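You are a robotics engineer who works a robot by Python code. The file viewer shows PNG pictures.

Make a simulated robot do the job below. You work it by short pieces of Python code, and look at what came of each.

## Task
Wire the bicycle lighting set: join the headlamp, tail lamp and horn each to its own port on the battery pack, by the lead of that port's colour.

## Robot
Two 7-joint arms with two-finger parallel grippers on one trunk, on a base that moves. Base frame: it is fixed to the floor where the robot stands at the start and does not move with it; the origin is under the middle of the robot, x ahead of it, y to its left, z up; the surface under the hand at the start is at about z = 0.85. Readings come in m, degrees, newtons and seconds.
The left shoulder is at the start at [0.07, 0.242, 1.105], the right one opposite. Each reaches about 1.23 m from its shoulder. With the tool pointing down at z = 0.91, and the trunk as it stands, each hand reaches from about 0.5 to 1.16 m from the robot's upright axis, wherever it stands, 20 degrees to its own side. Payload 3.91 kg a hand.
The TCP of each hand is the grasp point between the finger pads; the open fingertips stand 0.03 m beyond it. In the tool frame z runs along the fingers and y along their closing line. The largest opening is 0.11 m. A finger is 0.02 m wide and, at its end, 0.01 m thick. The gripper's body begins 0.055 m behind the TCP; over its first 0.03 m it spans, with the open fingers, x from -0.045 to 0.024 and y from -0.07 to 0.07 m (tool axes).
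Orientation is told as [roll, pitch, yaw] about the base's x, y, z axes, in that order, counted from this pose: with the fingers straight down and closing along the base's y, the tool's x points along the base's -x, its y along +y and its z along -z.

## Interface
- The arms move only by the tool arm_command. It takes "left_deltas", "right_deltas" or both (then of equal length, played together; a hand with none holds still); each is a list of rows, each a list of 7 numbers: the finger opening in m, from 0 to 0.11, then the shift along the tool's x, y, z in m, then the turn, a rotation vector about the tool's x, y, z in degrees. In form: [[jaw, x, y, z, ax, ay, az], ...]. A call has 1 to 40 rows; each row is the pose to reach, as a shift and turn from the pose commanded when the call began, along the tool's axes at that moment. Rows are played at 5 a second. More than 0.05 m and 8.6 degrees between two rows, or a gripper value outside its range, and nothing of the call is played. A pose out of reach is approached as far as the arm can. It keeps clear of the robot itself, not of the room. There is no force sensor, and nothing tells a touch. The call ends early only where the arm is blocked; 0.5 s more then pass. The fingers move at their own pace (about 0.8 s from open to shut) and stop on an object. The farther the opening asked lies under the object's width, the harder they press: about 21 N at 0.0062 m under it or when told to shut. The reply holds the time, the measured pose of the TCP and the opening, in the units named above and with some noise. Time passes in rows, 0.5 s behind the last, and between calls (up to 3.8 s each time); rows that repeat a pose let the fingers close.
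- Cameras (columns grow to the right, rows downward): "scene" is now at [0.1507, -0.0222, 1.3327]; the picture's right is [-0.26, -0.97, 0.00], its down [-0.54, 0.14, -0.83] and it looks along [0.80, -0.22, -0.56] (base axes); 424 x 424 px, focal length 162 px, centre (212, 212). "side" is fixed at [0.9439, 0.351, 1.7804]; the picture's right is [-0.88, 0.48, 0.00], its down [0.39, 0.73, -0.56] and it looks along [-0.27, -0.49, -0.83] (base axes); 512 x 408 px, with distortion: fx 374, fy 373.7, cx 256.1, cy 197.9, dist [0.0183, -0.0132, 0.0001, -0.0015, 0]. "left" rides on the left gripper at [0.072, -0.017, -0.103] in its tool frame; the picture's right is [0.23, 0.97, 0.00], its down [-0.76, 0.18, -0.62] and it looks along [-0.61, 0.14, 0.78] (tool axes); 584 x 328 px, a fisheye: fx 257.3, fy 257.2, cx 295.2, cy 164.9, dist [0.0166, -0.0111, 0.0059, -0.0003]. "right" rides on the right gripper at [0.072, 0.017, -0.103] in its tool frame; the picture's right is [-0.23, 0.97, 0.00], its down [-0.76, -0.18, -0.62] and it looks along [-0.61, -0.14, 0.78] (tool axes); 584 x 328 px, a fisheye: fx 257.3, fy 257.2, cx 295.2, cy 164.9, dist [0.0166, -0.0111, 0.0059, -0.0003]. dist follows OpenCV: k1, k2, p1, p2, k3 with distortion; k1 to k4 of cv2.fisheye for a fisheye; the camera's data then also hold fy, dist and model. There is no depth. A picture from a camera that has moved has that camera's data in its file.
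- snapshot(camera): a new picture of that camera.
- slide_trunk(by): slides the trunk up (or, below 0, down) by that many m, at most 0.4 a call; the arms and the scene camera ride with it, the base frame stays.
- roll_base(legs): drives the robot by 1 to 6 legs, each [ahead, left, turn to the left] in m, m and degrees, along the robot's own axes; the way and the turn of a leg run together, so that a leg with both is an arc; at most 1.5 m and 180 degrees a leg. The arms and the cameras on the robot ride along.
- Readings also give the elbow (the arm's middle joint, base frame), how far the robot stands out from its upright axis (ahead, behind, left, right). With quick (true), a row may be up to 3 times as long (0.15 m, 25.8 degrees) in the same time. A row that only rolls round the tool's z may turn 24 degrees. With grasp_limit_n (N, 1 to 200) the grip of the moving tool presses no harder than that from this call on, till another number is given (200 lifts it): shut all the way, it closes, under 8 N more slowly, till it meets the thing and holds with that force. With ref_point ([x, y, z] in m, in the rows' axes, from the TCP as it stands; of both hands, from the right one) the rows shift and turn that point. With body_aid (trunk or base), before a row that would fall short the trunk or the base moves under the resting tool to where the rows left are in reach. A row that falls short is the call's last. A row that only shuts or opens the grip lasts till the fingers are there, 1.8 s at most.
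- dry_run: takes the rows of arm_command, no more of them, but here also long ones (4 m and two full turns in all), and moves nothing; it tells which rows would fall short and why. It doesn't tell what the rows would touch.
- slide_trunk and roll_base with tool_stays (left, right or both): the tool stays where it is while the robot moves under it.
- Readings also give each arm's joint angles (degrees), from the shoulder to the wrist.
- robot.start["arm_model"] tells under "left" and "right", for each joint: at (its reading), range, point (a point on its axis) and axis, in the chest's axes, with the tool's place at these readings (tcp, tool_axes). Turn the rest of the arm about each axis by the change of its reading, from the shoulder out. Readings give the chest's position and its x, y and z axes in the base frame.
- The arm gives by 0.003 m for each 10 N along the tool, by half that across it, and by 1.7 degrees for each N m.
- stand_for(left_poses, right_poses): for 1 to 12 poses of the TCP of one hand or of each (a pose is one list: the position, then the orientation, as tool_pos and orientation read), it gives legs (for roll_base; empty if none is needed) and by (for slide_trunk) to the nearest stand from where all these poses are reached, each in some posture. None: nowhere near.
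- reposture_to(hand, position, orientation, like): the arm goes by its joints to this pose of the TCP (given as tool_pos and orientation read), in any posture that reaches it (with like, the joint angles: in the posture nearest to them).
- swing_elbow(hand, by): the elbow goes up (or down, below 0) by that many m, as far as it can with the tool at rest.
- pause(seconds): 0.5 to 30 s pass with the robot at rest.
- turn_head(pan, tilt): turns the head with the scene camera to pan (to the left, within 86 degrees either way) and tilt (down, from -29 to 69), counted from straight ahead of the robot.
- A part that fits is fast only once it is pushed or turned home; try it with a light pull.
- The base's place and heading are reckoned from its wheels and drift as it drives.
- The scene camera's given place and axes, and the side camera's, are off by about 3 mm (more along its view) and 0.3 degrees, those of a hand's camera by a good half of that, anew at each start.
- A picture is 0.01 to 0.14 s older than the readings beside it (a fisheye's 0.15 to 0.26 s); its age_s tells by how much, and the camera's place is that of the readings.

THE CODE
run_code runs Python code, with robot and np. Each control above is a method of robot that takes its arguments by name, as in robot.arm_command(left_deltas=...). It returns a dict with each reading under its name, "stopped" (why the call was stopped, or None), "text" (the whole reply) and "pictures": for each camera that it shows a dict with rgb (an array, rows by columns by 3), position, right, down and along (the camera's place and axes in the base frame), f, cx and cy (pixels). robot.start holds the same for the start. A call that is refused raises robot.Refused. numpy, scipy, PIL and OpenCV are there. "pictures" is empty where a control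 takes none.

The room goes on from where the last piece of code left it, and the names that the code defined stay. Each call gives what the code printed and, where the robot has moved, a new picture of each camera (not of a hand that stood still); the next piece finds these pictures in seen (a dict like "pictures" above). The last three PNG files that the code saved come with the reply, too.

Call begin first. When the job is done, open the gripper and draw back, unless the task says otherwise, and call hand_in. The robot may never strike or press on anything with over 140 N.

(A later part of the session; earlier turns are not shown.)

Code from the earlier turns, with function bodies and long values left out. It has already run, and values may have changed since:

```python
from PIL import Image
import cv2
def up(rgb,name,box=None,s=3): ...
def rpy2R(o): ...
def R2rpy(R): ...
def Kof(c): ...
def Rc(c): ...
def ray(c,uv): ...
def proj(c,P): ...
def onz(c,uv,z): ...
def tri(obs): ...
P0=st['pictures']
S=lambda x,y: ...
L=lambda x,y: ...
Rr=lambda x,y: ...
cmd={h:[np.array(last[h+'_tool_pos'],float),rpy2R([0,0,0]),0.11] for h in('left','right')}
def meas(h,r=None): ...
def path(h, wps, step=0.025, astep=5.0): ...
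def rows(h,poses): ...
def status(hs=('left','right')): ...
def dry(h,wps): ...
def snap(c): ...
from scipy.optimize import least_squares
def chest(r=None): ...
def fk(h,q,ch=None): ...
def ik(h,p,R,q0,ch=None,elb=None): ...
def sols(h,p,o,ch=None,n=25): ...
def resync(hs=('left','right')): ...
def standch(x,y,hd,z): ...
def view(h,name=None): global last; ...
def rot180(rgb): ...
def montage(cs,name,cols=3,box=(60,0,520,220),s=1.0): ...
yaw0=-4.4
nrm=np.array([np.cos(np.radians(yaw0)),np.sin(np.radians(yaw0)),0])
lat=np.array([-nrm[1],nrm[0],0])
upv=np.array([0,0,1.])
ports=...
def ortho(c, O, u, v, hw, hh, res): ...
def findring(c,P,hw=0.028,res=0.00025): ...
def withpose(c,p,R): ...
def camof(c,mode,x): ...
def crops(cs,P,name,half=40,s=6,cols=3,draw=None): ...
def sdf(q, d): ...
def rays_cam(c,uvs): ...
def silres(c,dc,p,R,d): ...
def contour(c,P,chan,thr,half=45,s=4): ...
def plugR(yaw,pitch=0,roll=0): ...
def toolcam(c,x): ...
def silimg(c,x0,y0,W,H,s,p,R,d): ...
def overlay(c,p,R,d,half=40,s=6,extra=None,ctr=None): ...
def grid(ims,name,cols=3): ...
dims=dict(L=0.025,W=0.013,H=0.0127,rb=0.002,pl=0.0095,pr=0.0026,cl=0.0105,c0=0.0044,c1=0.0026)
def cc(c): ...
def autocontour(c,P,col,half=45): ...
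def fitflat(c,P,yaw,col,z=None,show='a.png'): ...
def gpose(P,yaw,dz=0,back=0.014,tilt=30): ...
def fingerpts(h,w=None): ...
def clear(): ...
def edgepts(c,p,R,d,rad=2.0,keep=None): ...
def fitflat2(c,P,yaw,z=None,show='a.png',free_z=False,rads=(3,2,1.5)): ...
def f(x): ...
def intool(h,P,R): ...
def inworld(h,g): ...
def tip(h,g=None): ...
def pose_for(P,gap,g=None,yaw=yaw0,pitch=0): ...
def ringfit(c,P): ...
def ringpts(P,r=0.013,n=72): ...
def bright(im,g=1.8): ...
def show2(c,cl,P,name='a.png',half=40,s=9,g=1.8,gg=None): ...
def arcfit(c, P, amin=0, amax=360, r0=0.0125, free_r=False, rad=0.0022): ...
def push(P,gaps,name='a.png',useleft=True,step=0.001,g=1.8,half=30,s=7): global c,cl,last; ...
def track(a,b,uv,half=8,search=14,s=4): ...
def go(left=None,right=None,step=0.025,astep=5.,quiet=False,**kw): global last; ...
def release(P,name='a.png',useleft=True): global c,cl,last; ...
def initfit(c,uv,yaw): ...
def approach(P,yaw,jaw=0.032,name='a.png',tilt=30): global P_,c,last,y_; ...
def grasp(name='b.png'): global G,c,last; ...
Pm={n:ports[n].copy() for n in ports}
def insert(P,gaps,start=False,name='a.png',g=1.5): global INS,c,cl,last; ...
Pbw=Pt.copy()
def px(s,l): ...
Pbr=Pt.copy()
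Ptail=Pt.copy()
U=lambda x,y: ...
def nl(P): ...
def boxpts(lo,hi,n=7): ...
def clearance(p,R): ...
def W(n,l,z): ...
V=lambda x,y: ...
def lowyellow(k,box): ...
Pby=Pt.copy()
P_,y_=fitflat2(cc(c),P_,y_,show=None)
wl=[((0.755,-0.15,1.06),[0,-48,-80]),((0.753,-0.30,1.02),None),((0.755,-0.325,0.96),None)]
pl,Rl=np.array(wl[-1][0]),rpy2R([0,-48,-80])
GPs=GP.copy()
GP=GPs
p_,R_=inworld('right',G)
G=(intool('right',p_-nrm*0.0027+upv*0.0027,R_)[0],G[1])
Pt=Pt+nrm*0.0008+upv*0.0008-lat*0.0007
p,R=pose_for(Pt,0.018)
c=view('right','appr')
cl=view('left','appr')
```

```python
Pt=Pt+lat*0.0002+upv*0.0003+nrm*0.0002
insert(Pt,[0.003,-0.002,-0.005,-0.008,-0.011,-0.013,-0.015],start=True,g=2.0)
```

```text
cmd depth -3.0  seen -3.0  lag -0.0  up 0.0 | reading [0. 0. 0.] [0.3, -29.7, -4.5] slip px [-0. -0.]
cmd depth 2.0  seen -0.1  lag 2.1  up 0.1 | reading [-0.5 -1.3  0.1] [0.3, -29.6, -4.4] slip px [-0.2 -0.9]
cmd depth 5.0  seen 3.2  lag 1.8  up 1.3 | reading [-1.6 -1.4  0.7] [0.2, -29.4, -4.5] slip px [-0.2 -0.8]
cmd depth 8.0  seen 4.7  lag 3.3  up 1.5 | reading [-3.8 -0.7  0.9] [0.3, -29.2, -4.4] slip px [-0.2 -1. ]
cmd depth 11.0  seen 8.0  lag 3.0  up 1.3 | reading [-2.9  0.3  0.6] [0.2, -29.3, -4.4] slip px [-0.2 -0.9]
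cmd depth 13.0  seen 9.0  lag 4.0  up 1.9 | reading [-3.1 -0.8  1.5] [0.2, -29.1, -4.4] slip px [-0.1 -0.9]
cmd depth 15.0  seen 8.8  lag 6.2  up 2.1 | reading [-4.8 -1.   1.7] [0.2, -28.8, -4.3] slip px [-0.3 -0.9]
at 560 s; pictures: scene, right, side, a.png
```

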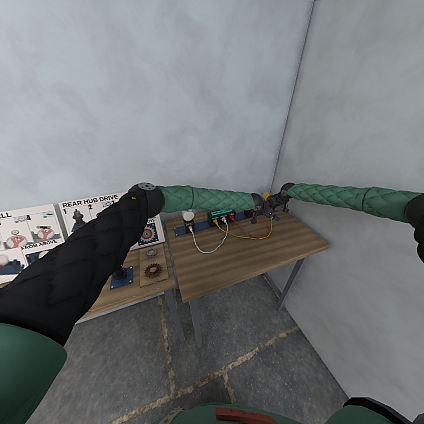

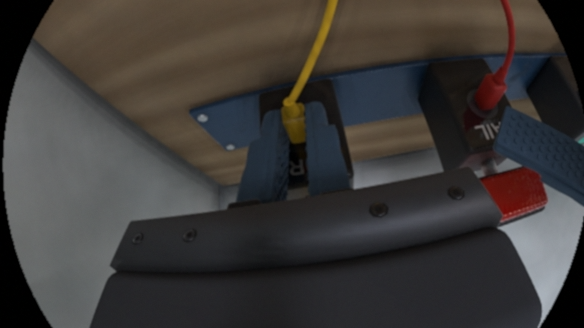

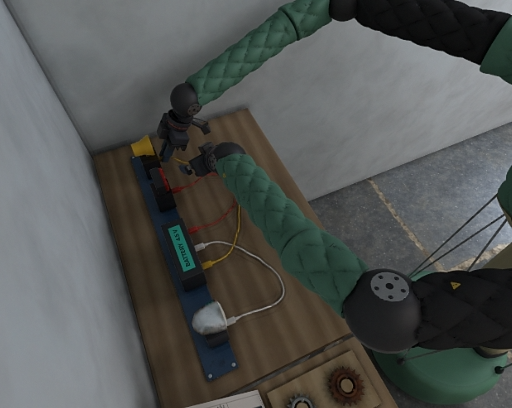

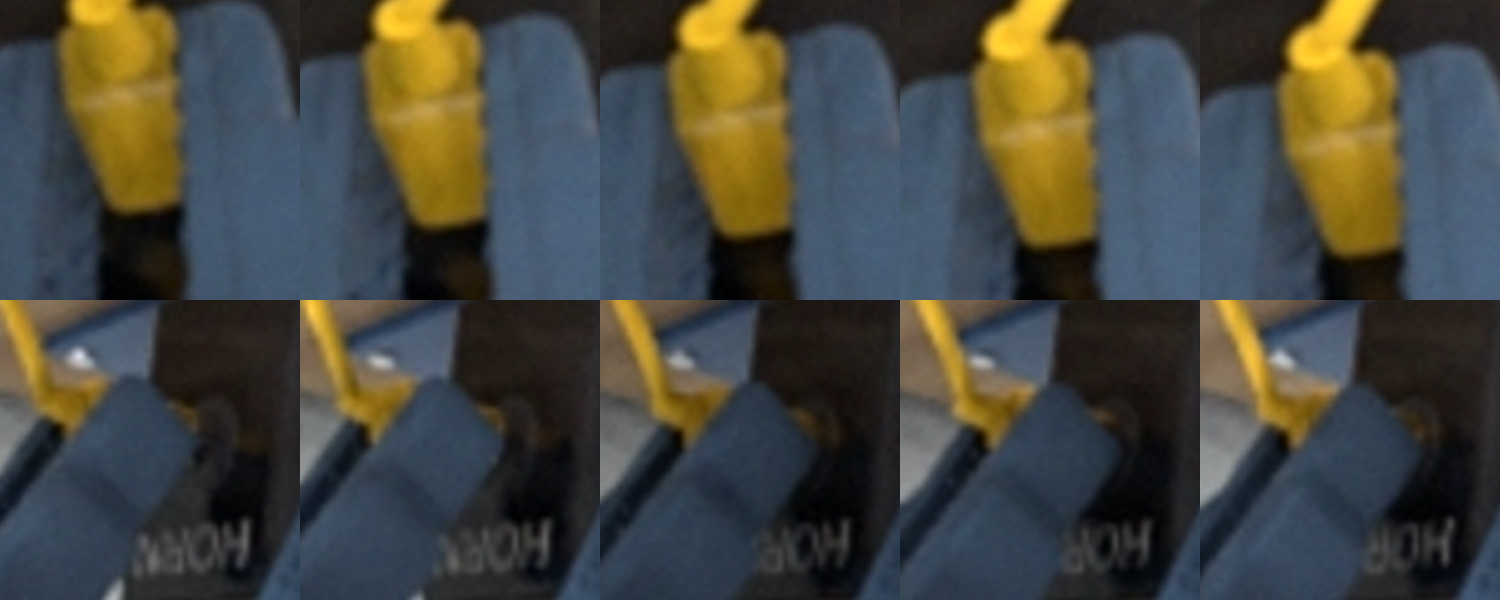

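```python
insert(Pt,[-0.0162,-0.0078,-0.0145,-0.0102],name='b.png',g=2.0)
release(Pt); Phorn=Pt.copy()
```

```text
cmd depth 16.2  seen 8.8  lag 7.4  up 2.1 | reading [-5.9 -1.   1.8] [0.2, -28.7, -4.3] slip px [-0.3 -0.8]
cmd depth 7.8  seen 8.2  lag -0.4  up 1.3 | reading [ 1.8 -0.8  1.1] [0.1, -30.0, -4.4] slip px [-0.3 -0.8]
cmd depth 14.5  seen 8.7  lag 5.8  up 1.8 | reading [-4.4 -0.9  1.6] [0.1, -29.0, -4.5] slip px [-0.3 -0.9]
cmd depth 10.2  seen 8.3  lag 1.9  up 1.6 | reading [-0.4 -0.8  1.3] [0.1, -29.7, -4.3] slip px [-0.3 -0.8]
right [0.8086, -0.4316, 0.9596] [0.3, -29.6, -4.6] w 0.0698 | cmd [ 0.8099 -0.4297  0.9604] [  0.  -30.   -4.4] | elb [0.2244, -0.4203, 1.2739] q [90.4, 54.8, -106.7, 80.0, 86.2, -44.4, 13.0]
at 572 s; pictures: scene, right, side, b.png, a.png
```

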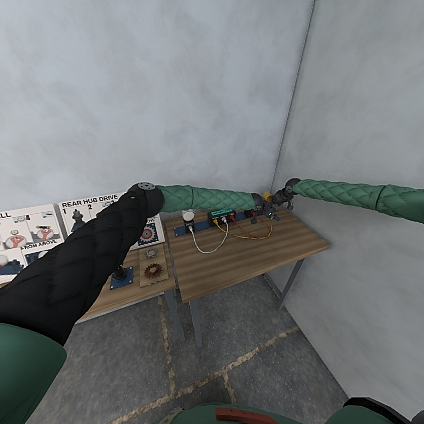

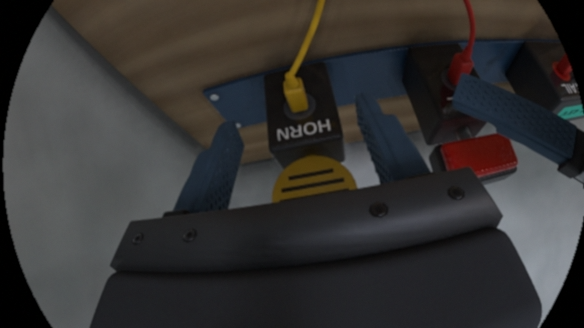

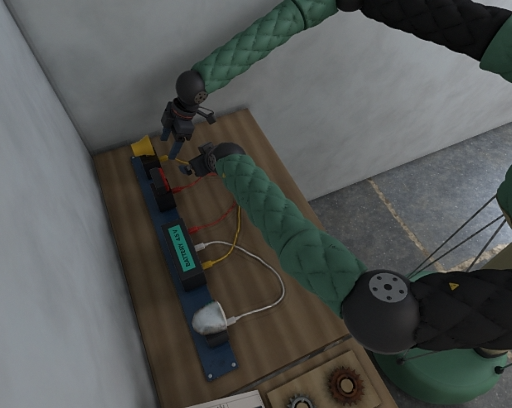

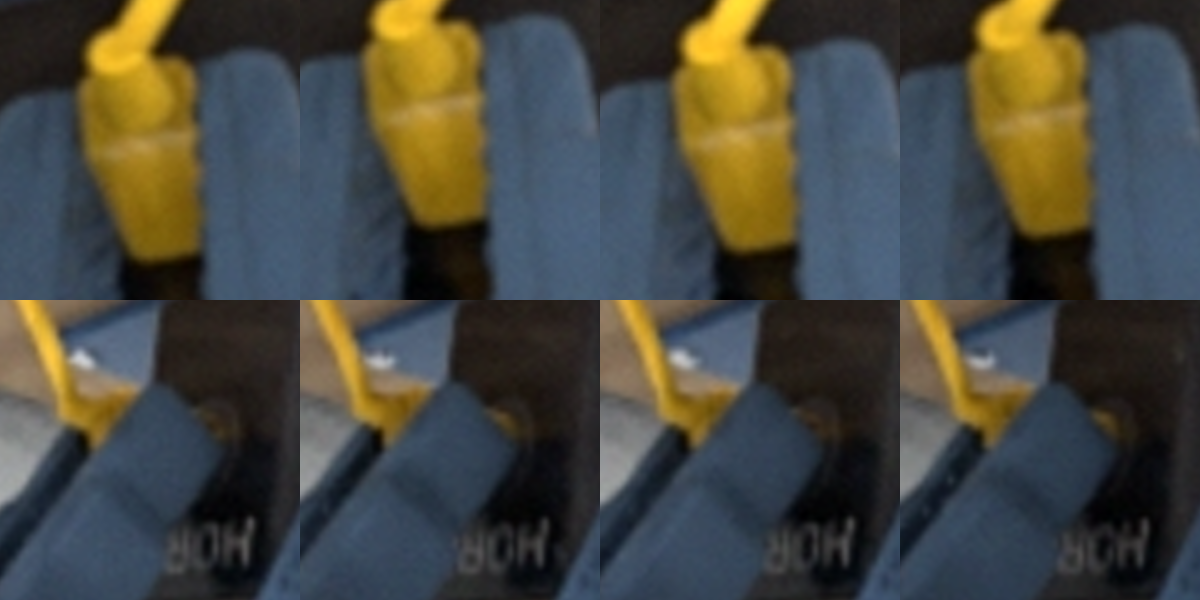

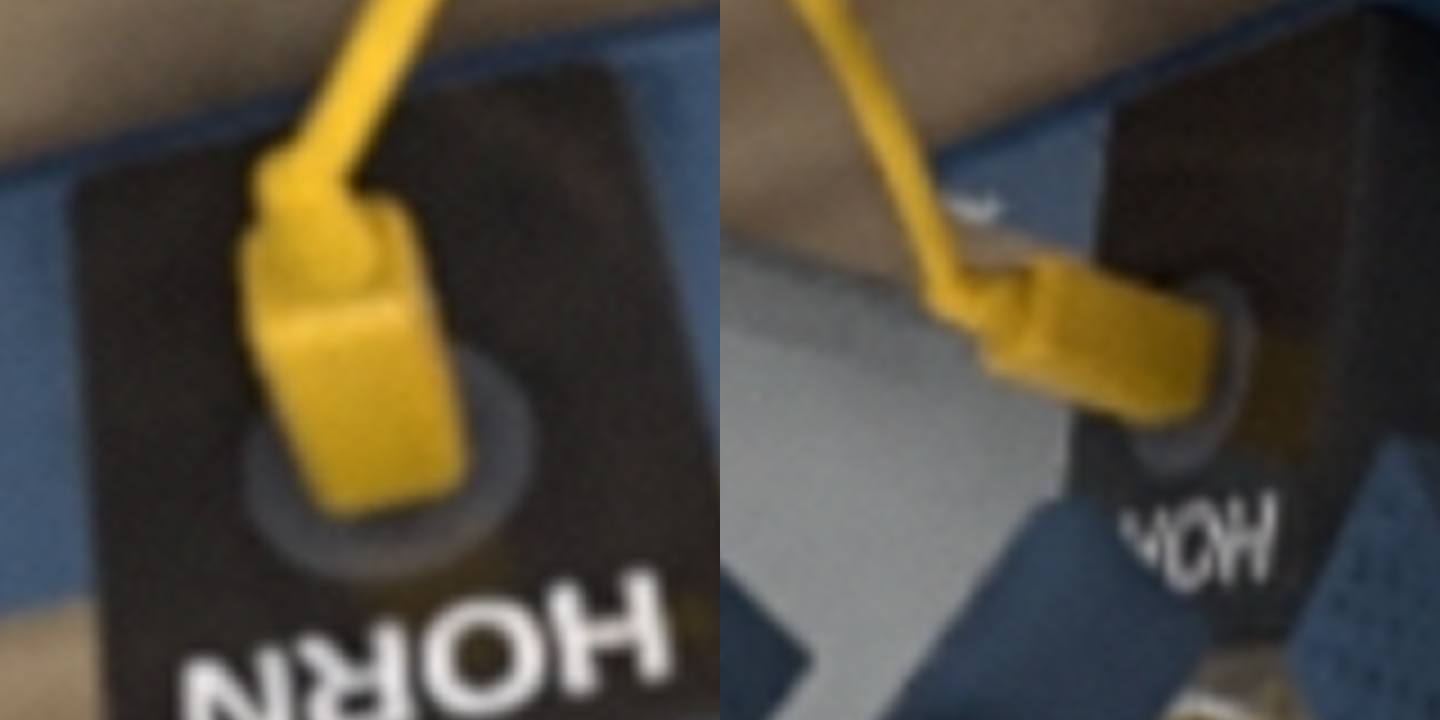

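```python
go(left=[((0.745,-0.31,1.04),None),((0.72,0.0,1.15),[0,-45,-75]),((0.68,0.32,1.25),[0,-35,-60])],step=0.025); clear()
FP={'horn':Phorn,'tail':Ptail,'br':Pbr,'bw':Pbw,'by':Pby,'head':ports['head']}
fin={}
for n,P in FP.items():
    p=P-nrm*0.05+upv*0.062
    if not go(right=[(p,[0,-22,-4.4],0.07)],step=0.015,quiet=True): break
    last=robot.pause(seconds=0.5); fin[n]=view('right','fin'+n)
ims=[]
for n,c in fin.items():
    k=cc(c); P=FP[n]
    Q=arcfit(k,P,-25,205,r0=0.0126,rad=0.003); Q=arcfit(k,Q,-25,205,r0=0.0126)
    x=np.array([0,0,0.]); Rp=plugR(yaw0); pos=lambda x:Q-nrm*(dims['L']/2+x[0])+lat*x[1]
    for rad in(3,2,1.5):
        pts,dc,w,loc=edgepts(k,pos(x),plugR(yaw0+x[2]),dims,rad,keep=lambda L_:L_[:,0]>-0.0135)
        x=least_squares(lambda x:np.r_[w*silres(k,dc,pos(x),plugR(yaw0+x[2]),dims)/0.0003,x[2]/2],x,loss='cauchy',x_scale=[.001,.001,1]).x
    print(n,'gap mm %.1f lateral %.1f yaw %.1f'%(x[0]*1000,x[1]*1000,x[2]))
    k['rgb']=bright(k['rgb'],1.5); im=overlay(k,Q-nrm*dims['L']/2,Rp,dict(dims,pl=-0.002),half=35,s=7,extra=ringpts(Q,0.0126,16))[0]
    cv2.putText(im,n,(5,25),0,0.9,(255,255,255),2); ims.append(im)
grid(ims,'a.png',3)
```

```text
left [0.6788, 0.3221, 1.248] [0.2, -35.2, -60.5] w 0.1103 | cmd [0.68 0.32 1.25] [  0. -35. -60.] | elb [0.5833, 0.9184, 1.4083] q [120.7, 65.3, -106.2, 138.2, 86.8, -58.9, 36.1]
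left forearm to stand 0.363; right elbow to wall 0.071
arc d lat,z,r mm [-0.65 -0.15 12.6 ] n 58 med 0.11
arc d lat,z,r mm [-0.01 -0.   12.6 ] n 58 med 0.1
horn gap mm 0.2 lateral 0.2 yaw -0.1
arc d lat,z,r mm [ 0.33  0.28 12.6 ] n 58 med 0.1
arc d lat,z,r mm [-0.  -0.  12.6] n 58 med 0.1
tail gap mm 0.4 lateral 0.0 yaw 0.6
arc d lat,z,r mm [-0.74  1.82 12.6 ] n 58 med 0.1
arc d lat,z,r mm [-0.01  0.   12.6 ] n 58 med 0.1
br gap mm -0.1 lateral -0.1 yaw -0.6
arc d lat,z,r mm [-0.53  1.43 12.6 ] n 58 med 0.09
arc d lat,z,r mm [-0.01  0.01 12.6 ] n 58 med 0.09
bw gap mm 0.7 lateral 0.3 yaw 0.1
arc d lat,z,r mm [-1.3   1.14 12.6 ] n 58 med 0.08
arc d lat,z,r mm [ 0.    0.01 12.6 ] n 58 med 0.0
by gap mm 0.3 lateral 0.1 yaw -0.9
arc d lat,z,r mm [ 1.87  0.71 12.6 ] n 58 med 0.09
arc d lat,z,r mm [ 0.   0.  12.6] n 58 med 0.1
head gap mm 0.2 lateral -0.1 yaw 1.1
at 593 s; pictures: scene, right, left, side, a.png
```

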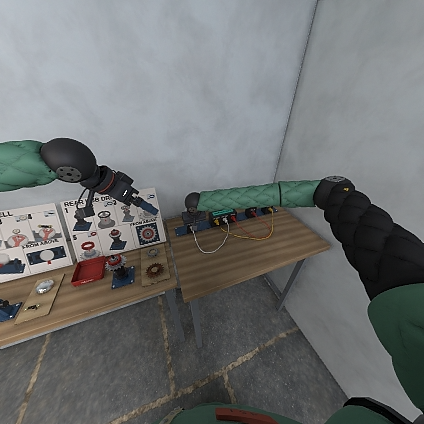

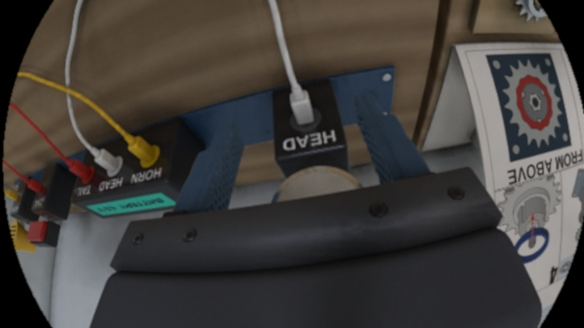

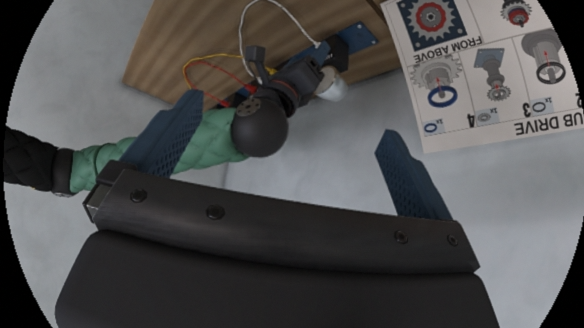

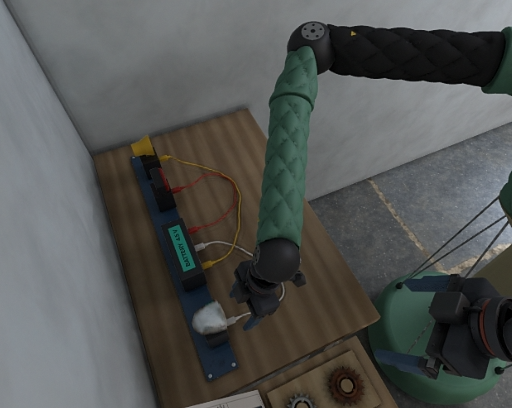

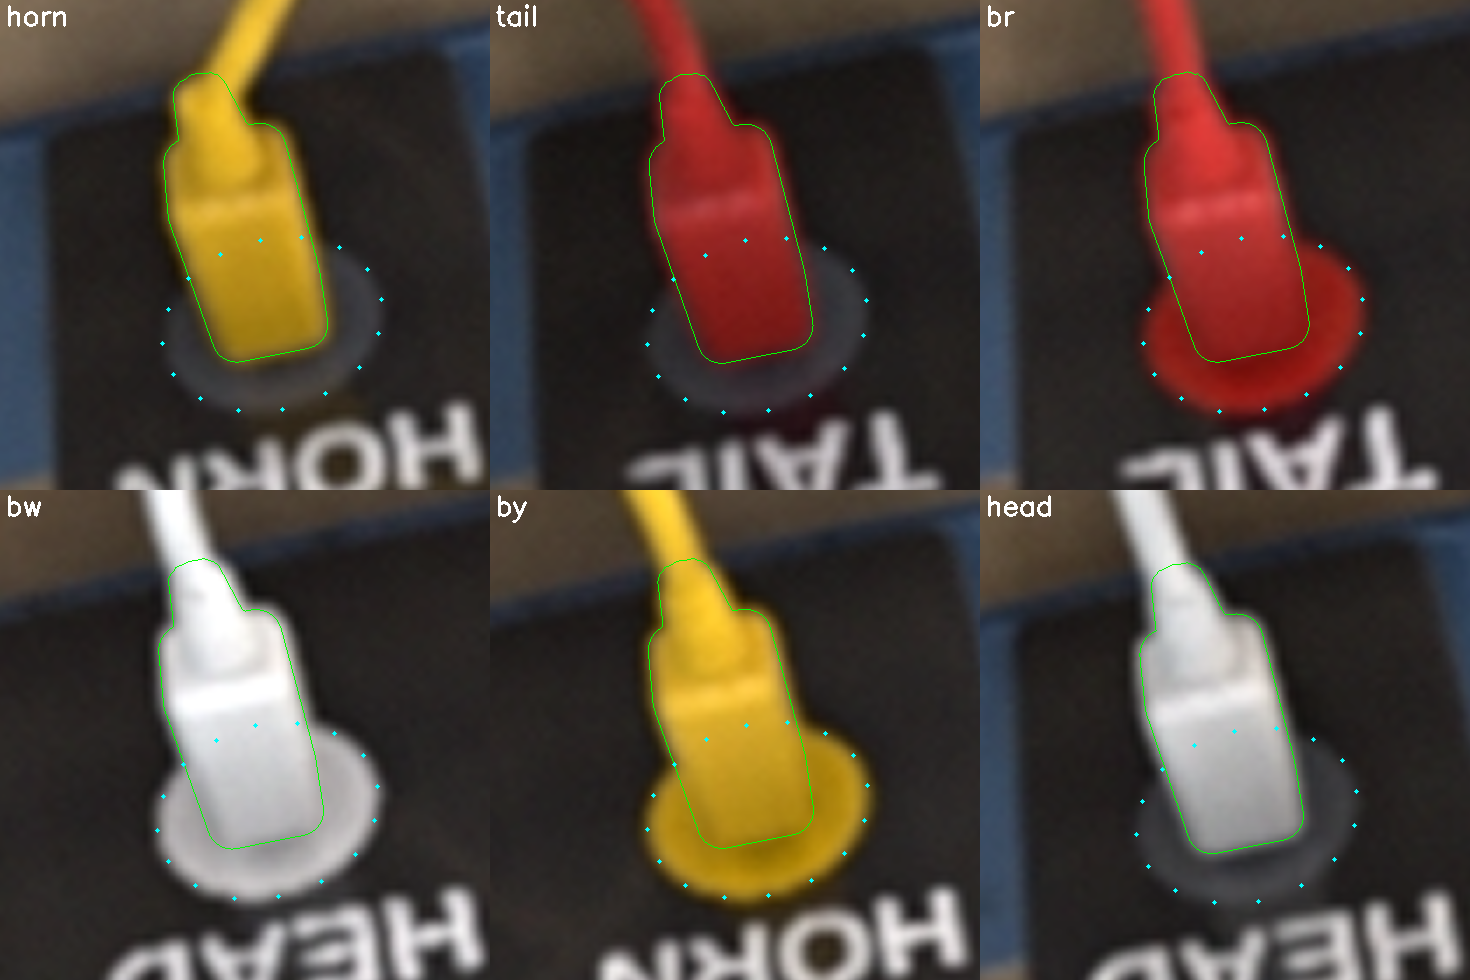

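```python
go(right=[((0.79,0.09,1.0),None),((0.70,-0.05,1.12),[0,-15,-4.4],0.11),((0.62,-0.18,1.22),[0,-15,-4.4])],step=0.02); clear()
last=robot.pause(seconds=5)
s1=snap('side'); r1=snap('right'); sc=snap('scene')
up(s1['rgb'],'a.png',(90,100,400,408),3.5)
up(rot180(r1['rgb'][0:190,80:560]),'b.png',None,3)
a=Image.fromarray(P0['side']['rgb']).crop((250,330,410,408)).resize((720,351),Image.BICUBIC); b=Image.fromarray(s1['rgb']).crop((250,330,410,408)).resize((720,351),Image.BICUBIC)
d=Image.fromarray(P0['scene']['rgb']).crop((0,200,160,278)).resize((720,351),Image.BICUBIC); e=Image.fromarray(sc['rgb']).crop((50,225,210,303)).resize((720,351),Image.BICUBIC)
grid([np.array(x) for x in(a,b,d,e)],'c.png',2)
```

```text
right [0.6197, -0.1827, 1.2217] [0.1, -14.4, -4.2] w 0.11 | cmd [ 0.62 -0.18  1.22] [  0.  -15.   -4.4] | elb [0.1386, -0.4344, 1.365] q [108.5, 62.9, -96.9, 118.3, 92.5, -83.1, 39.9]
left forearm to stand 0.366; right elbow to wall 0.046
at 604 s; pictures: scene, right, side, a.png, b.png, c.png
```

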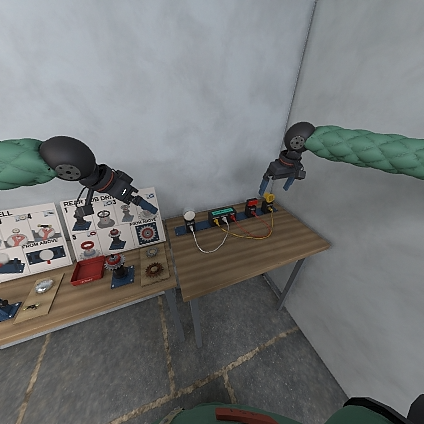

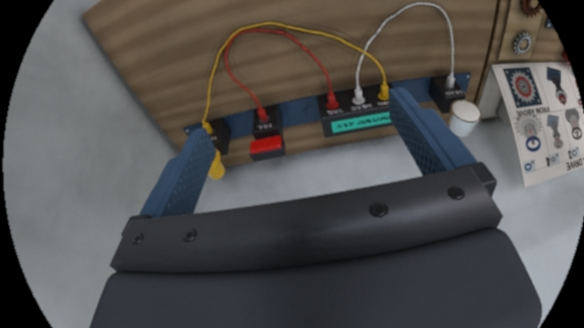

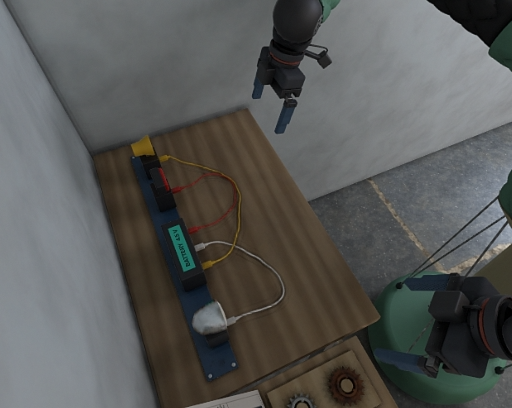

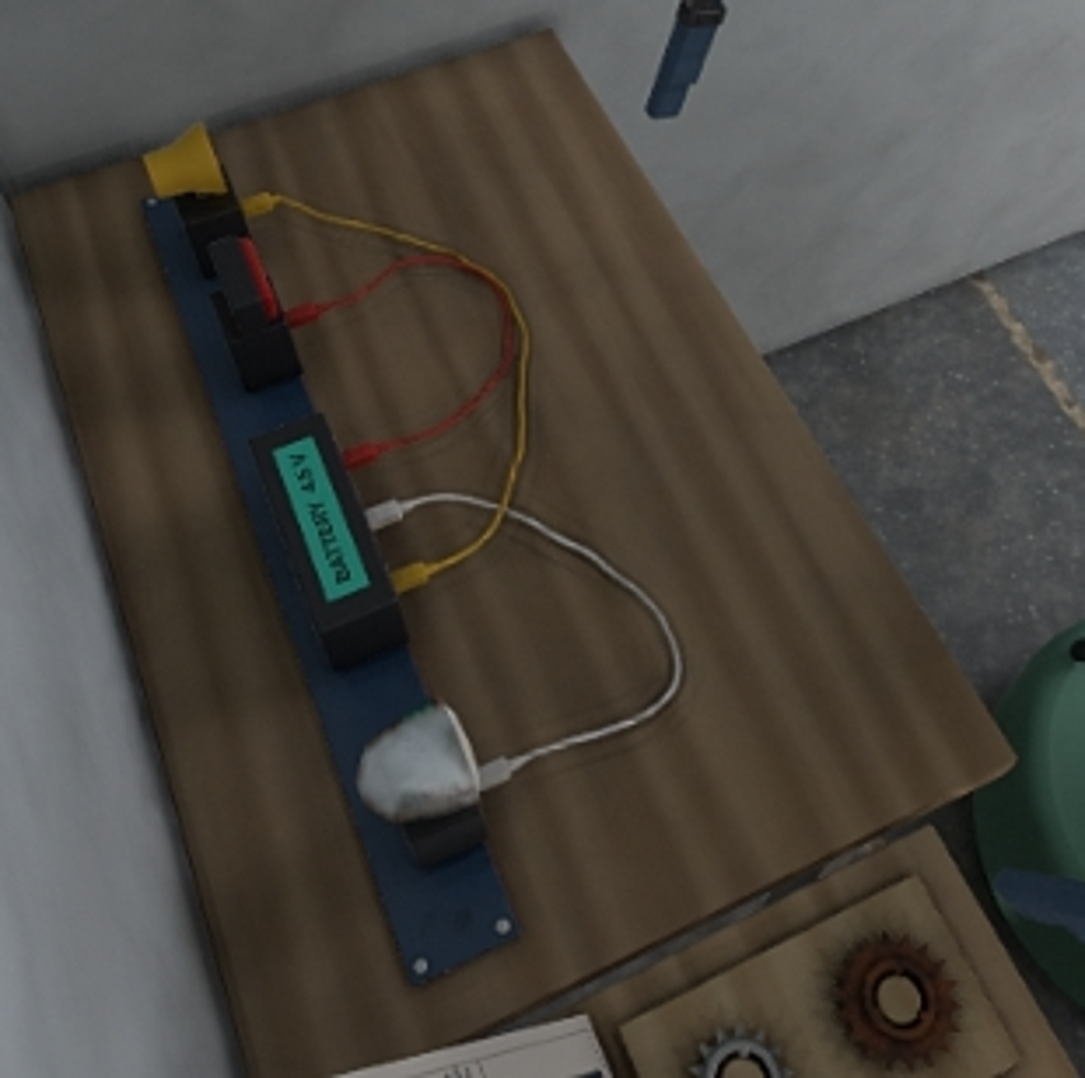

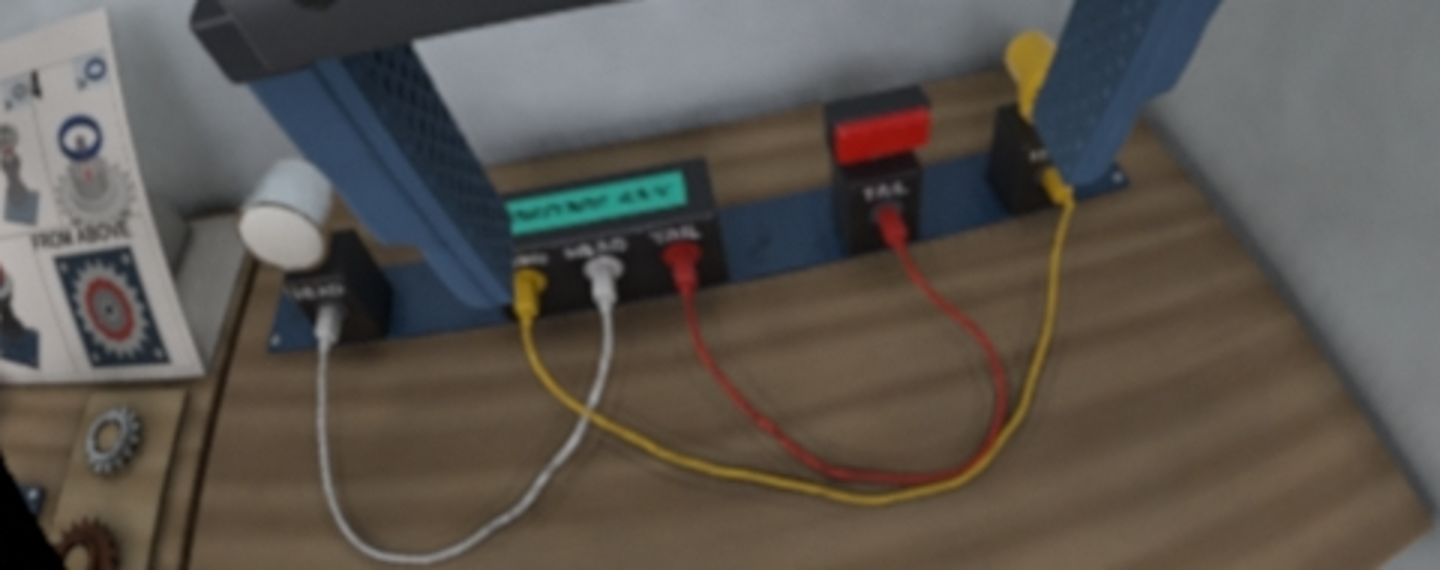

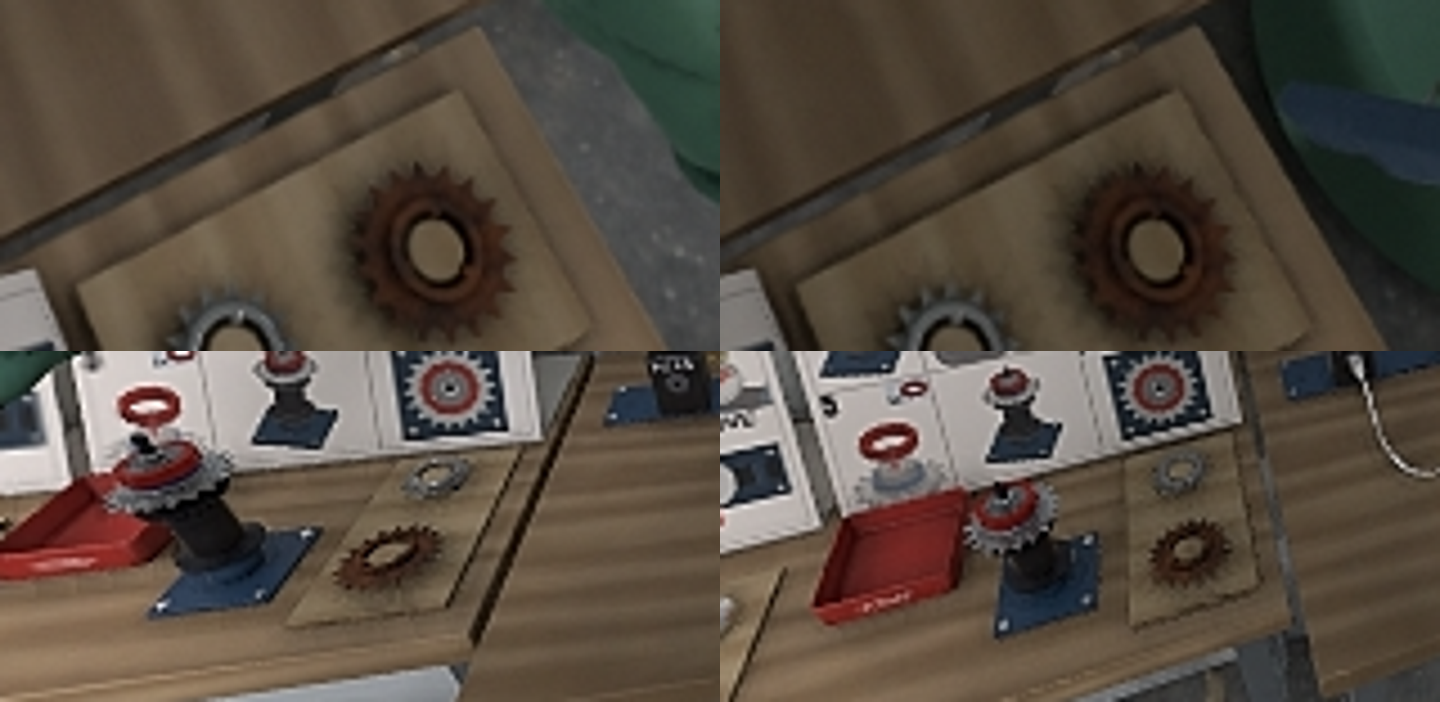

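Request:
hand_in()

```text
Handed in.
```

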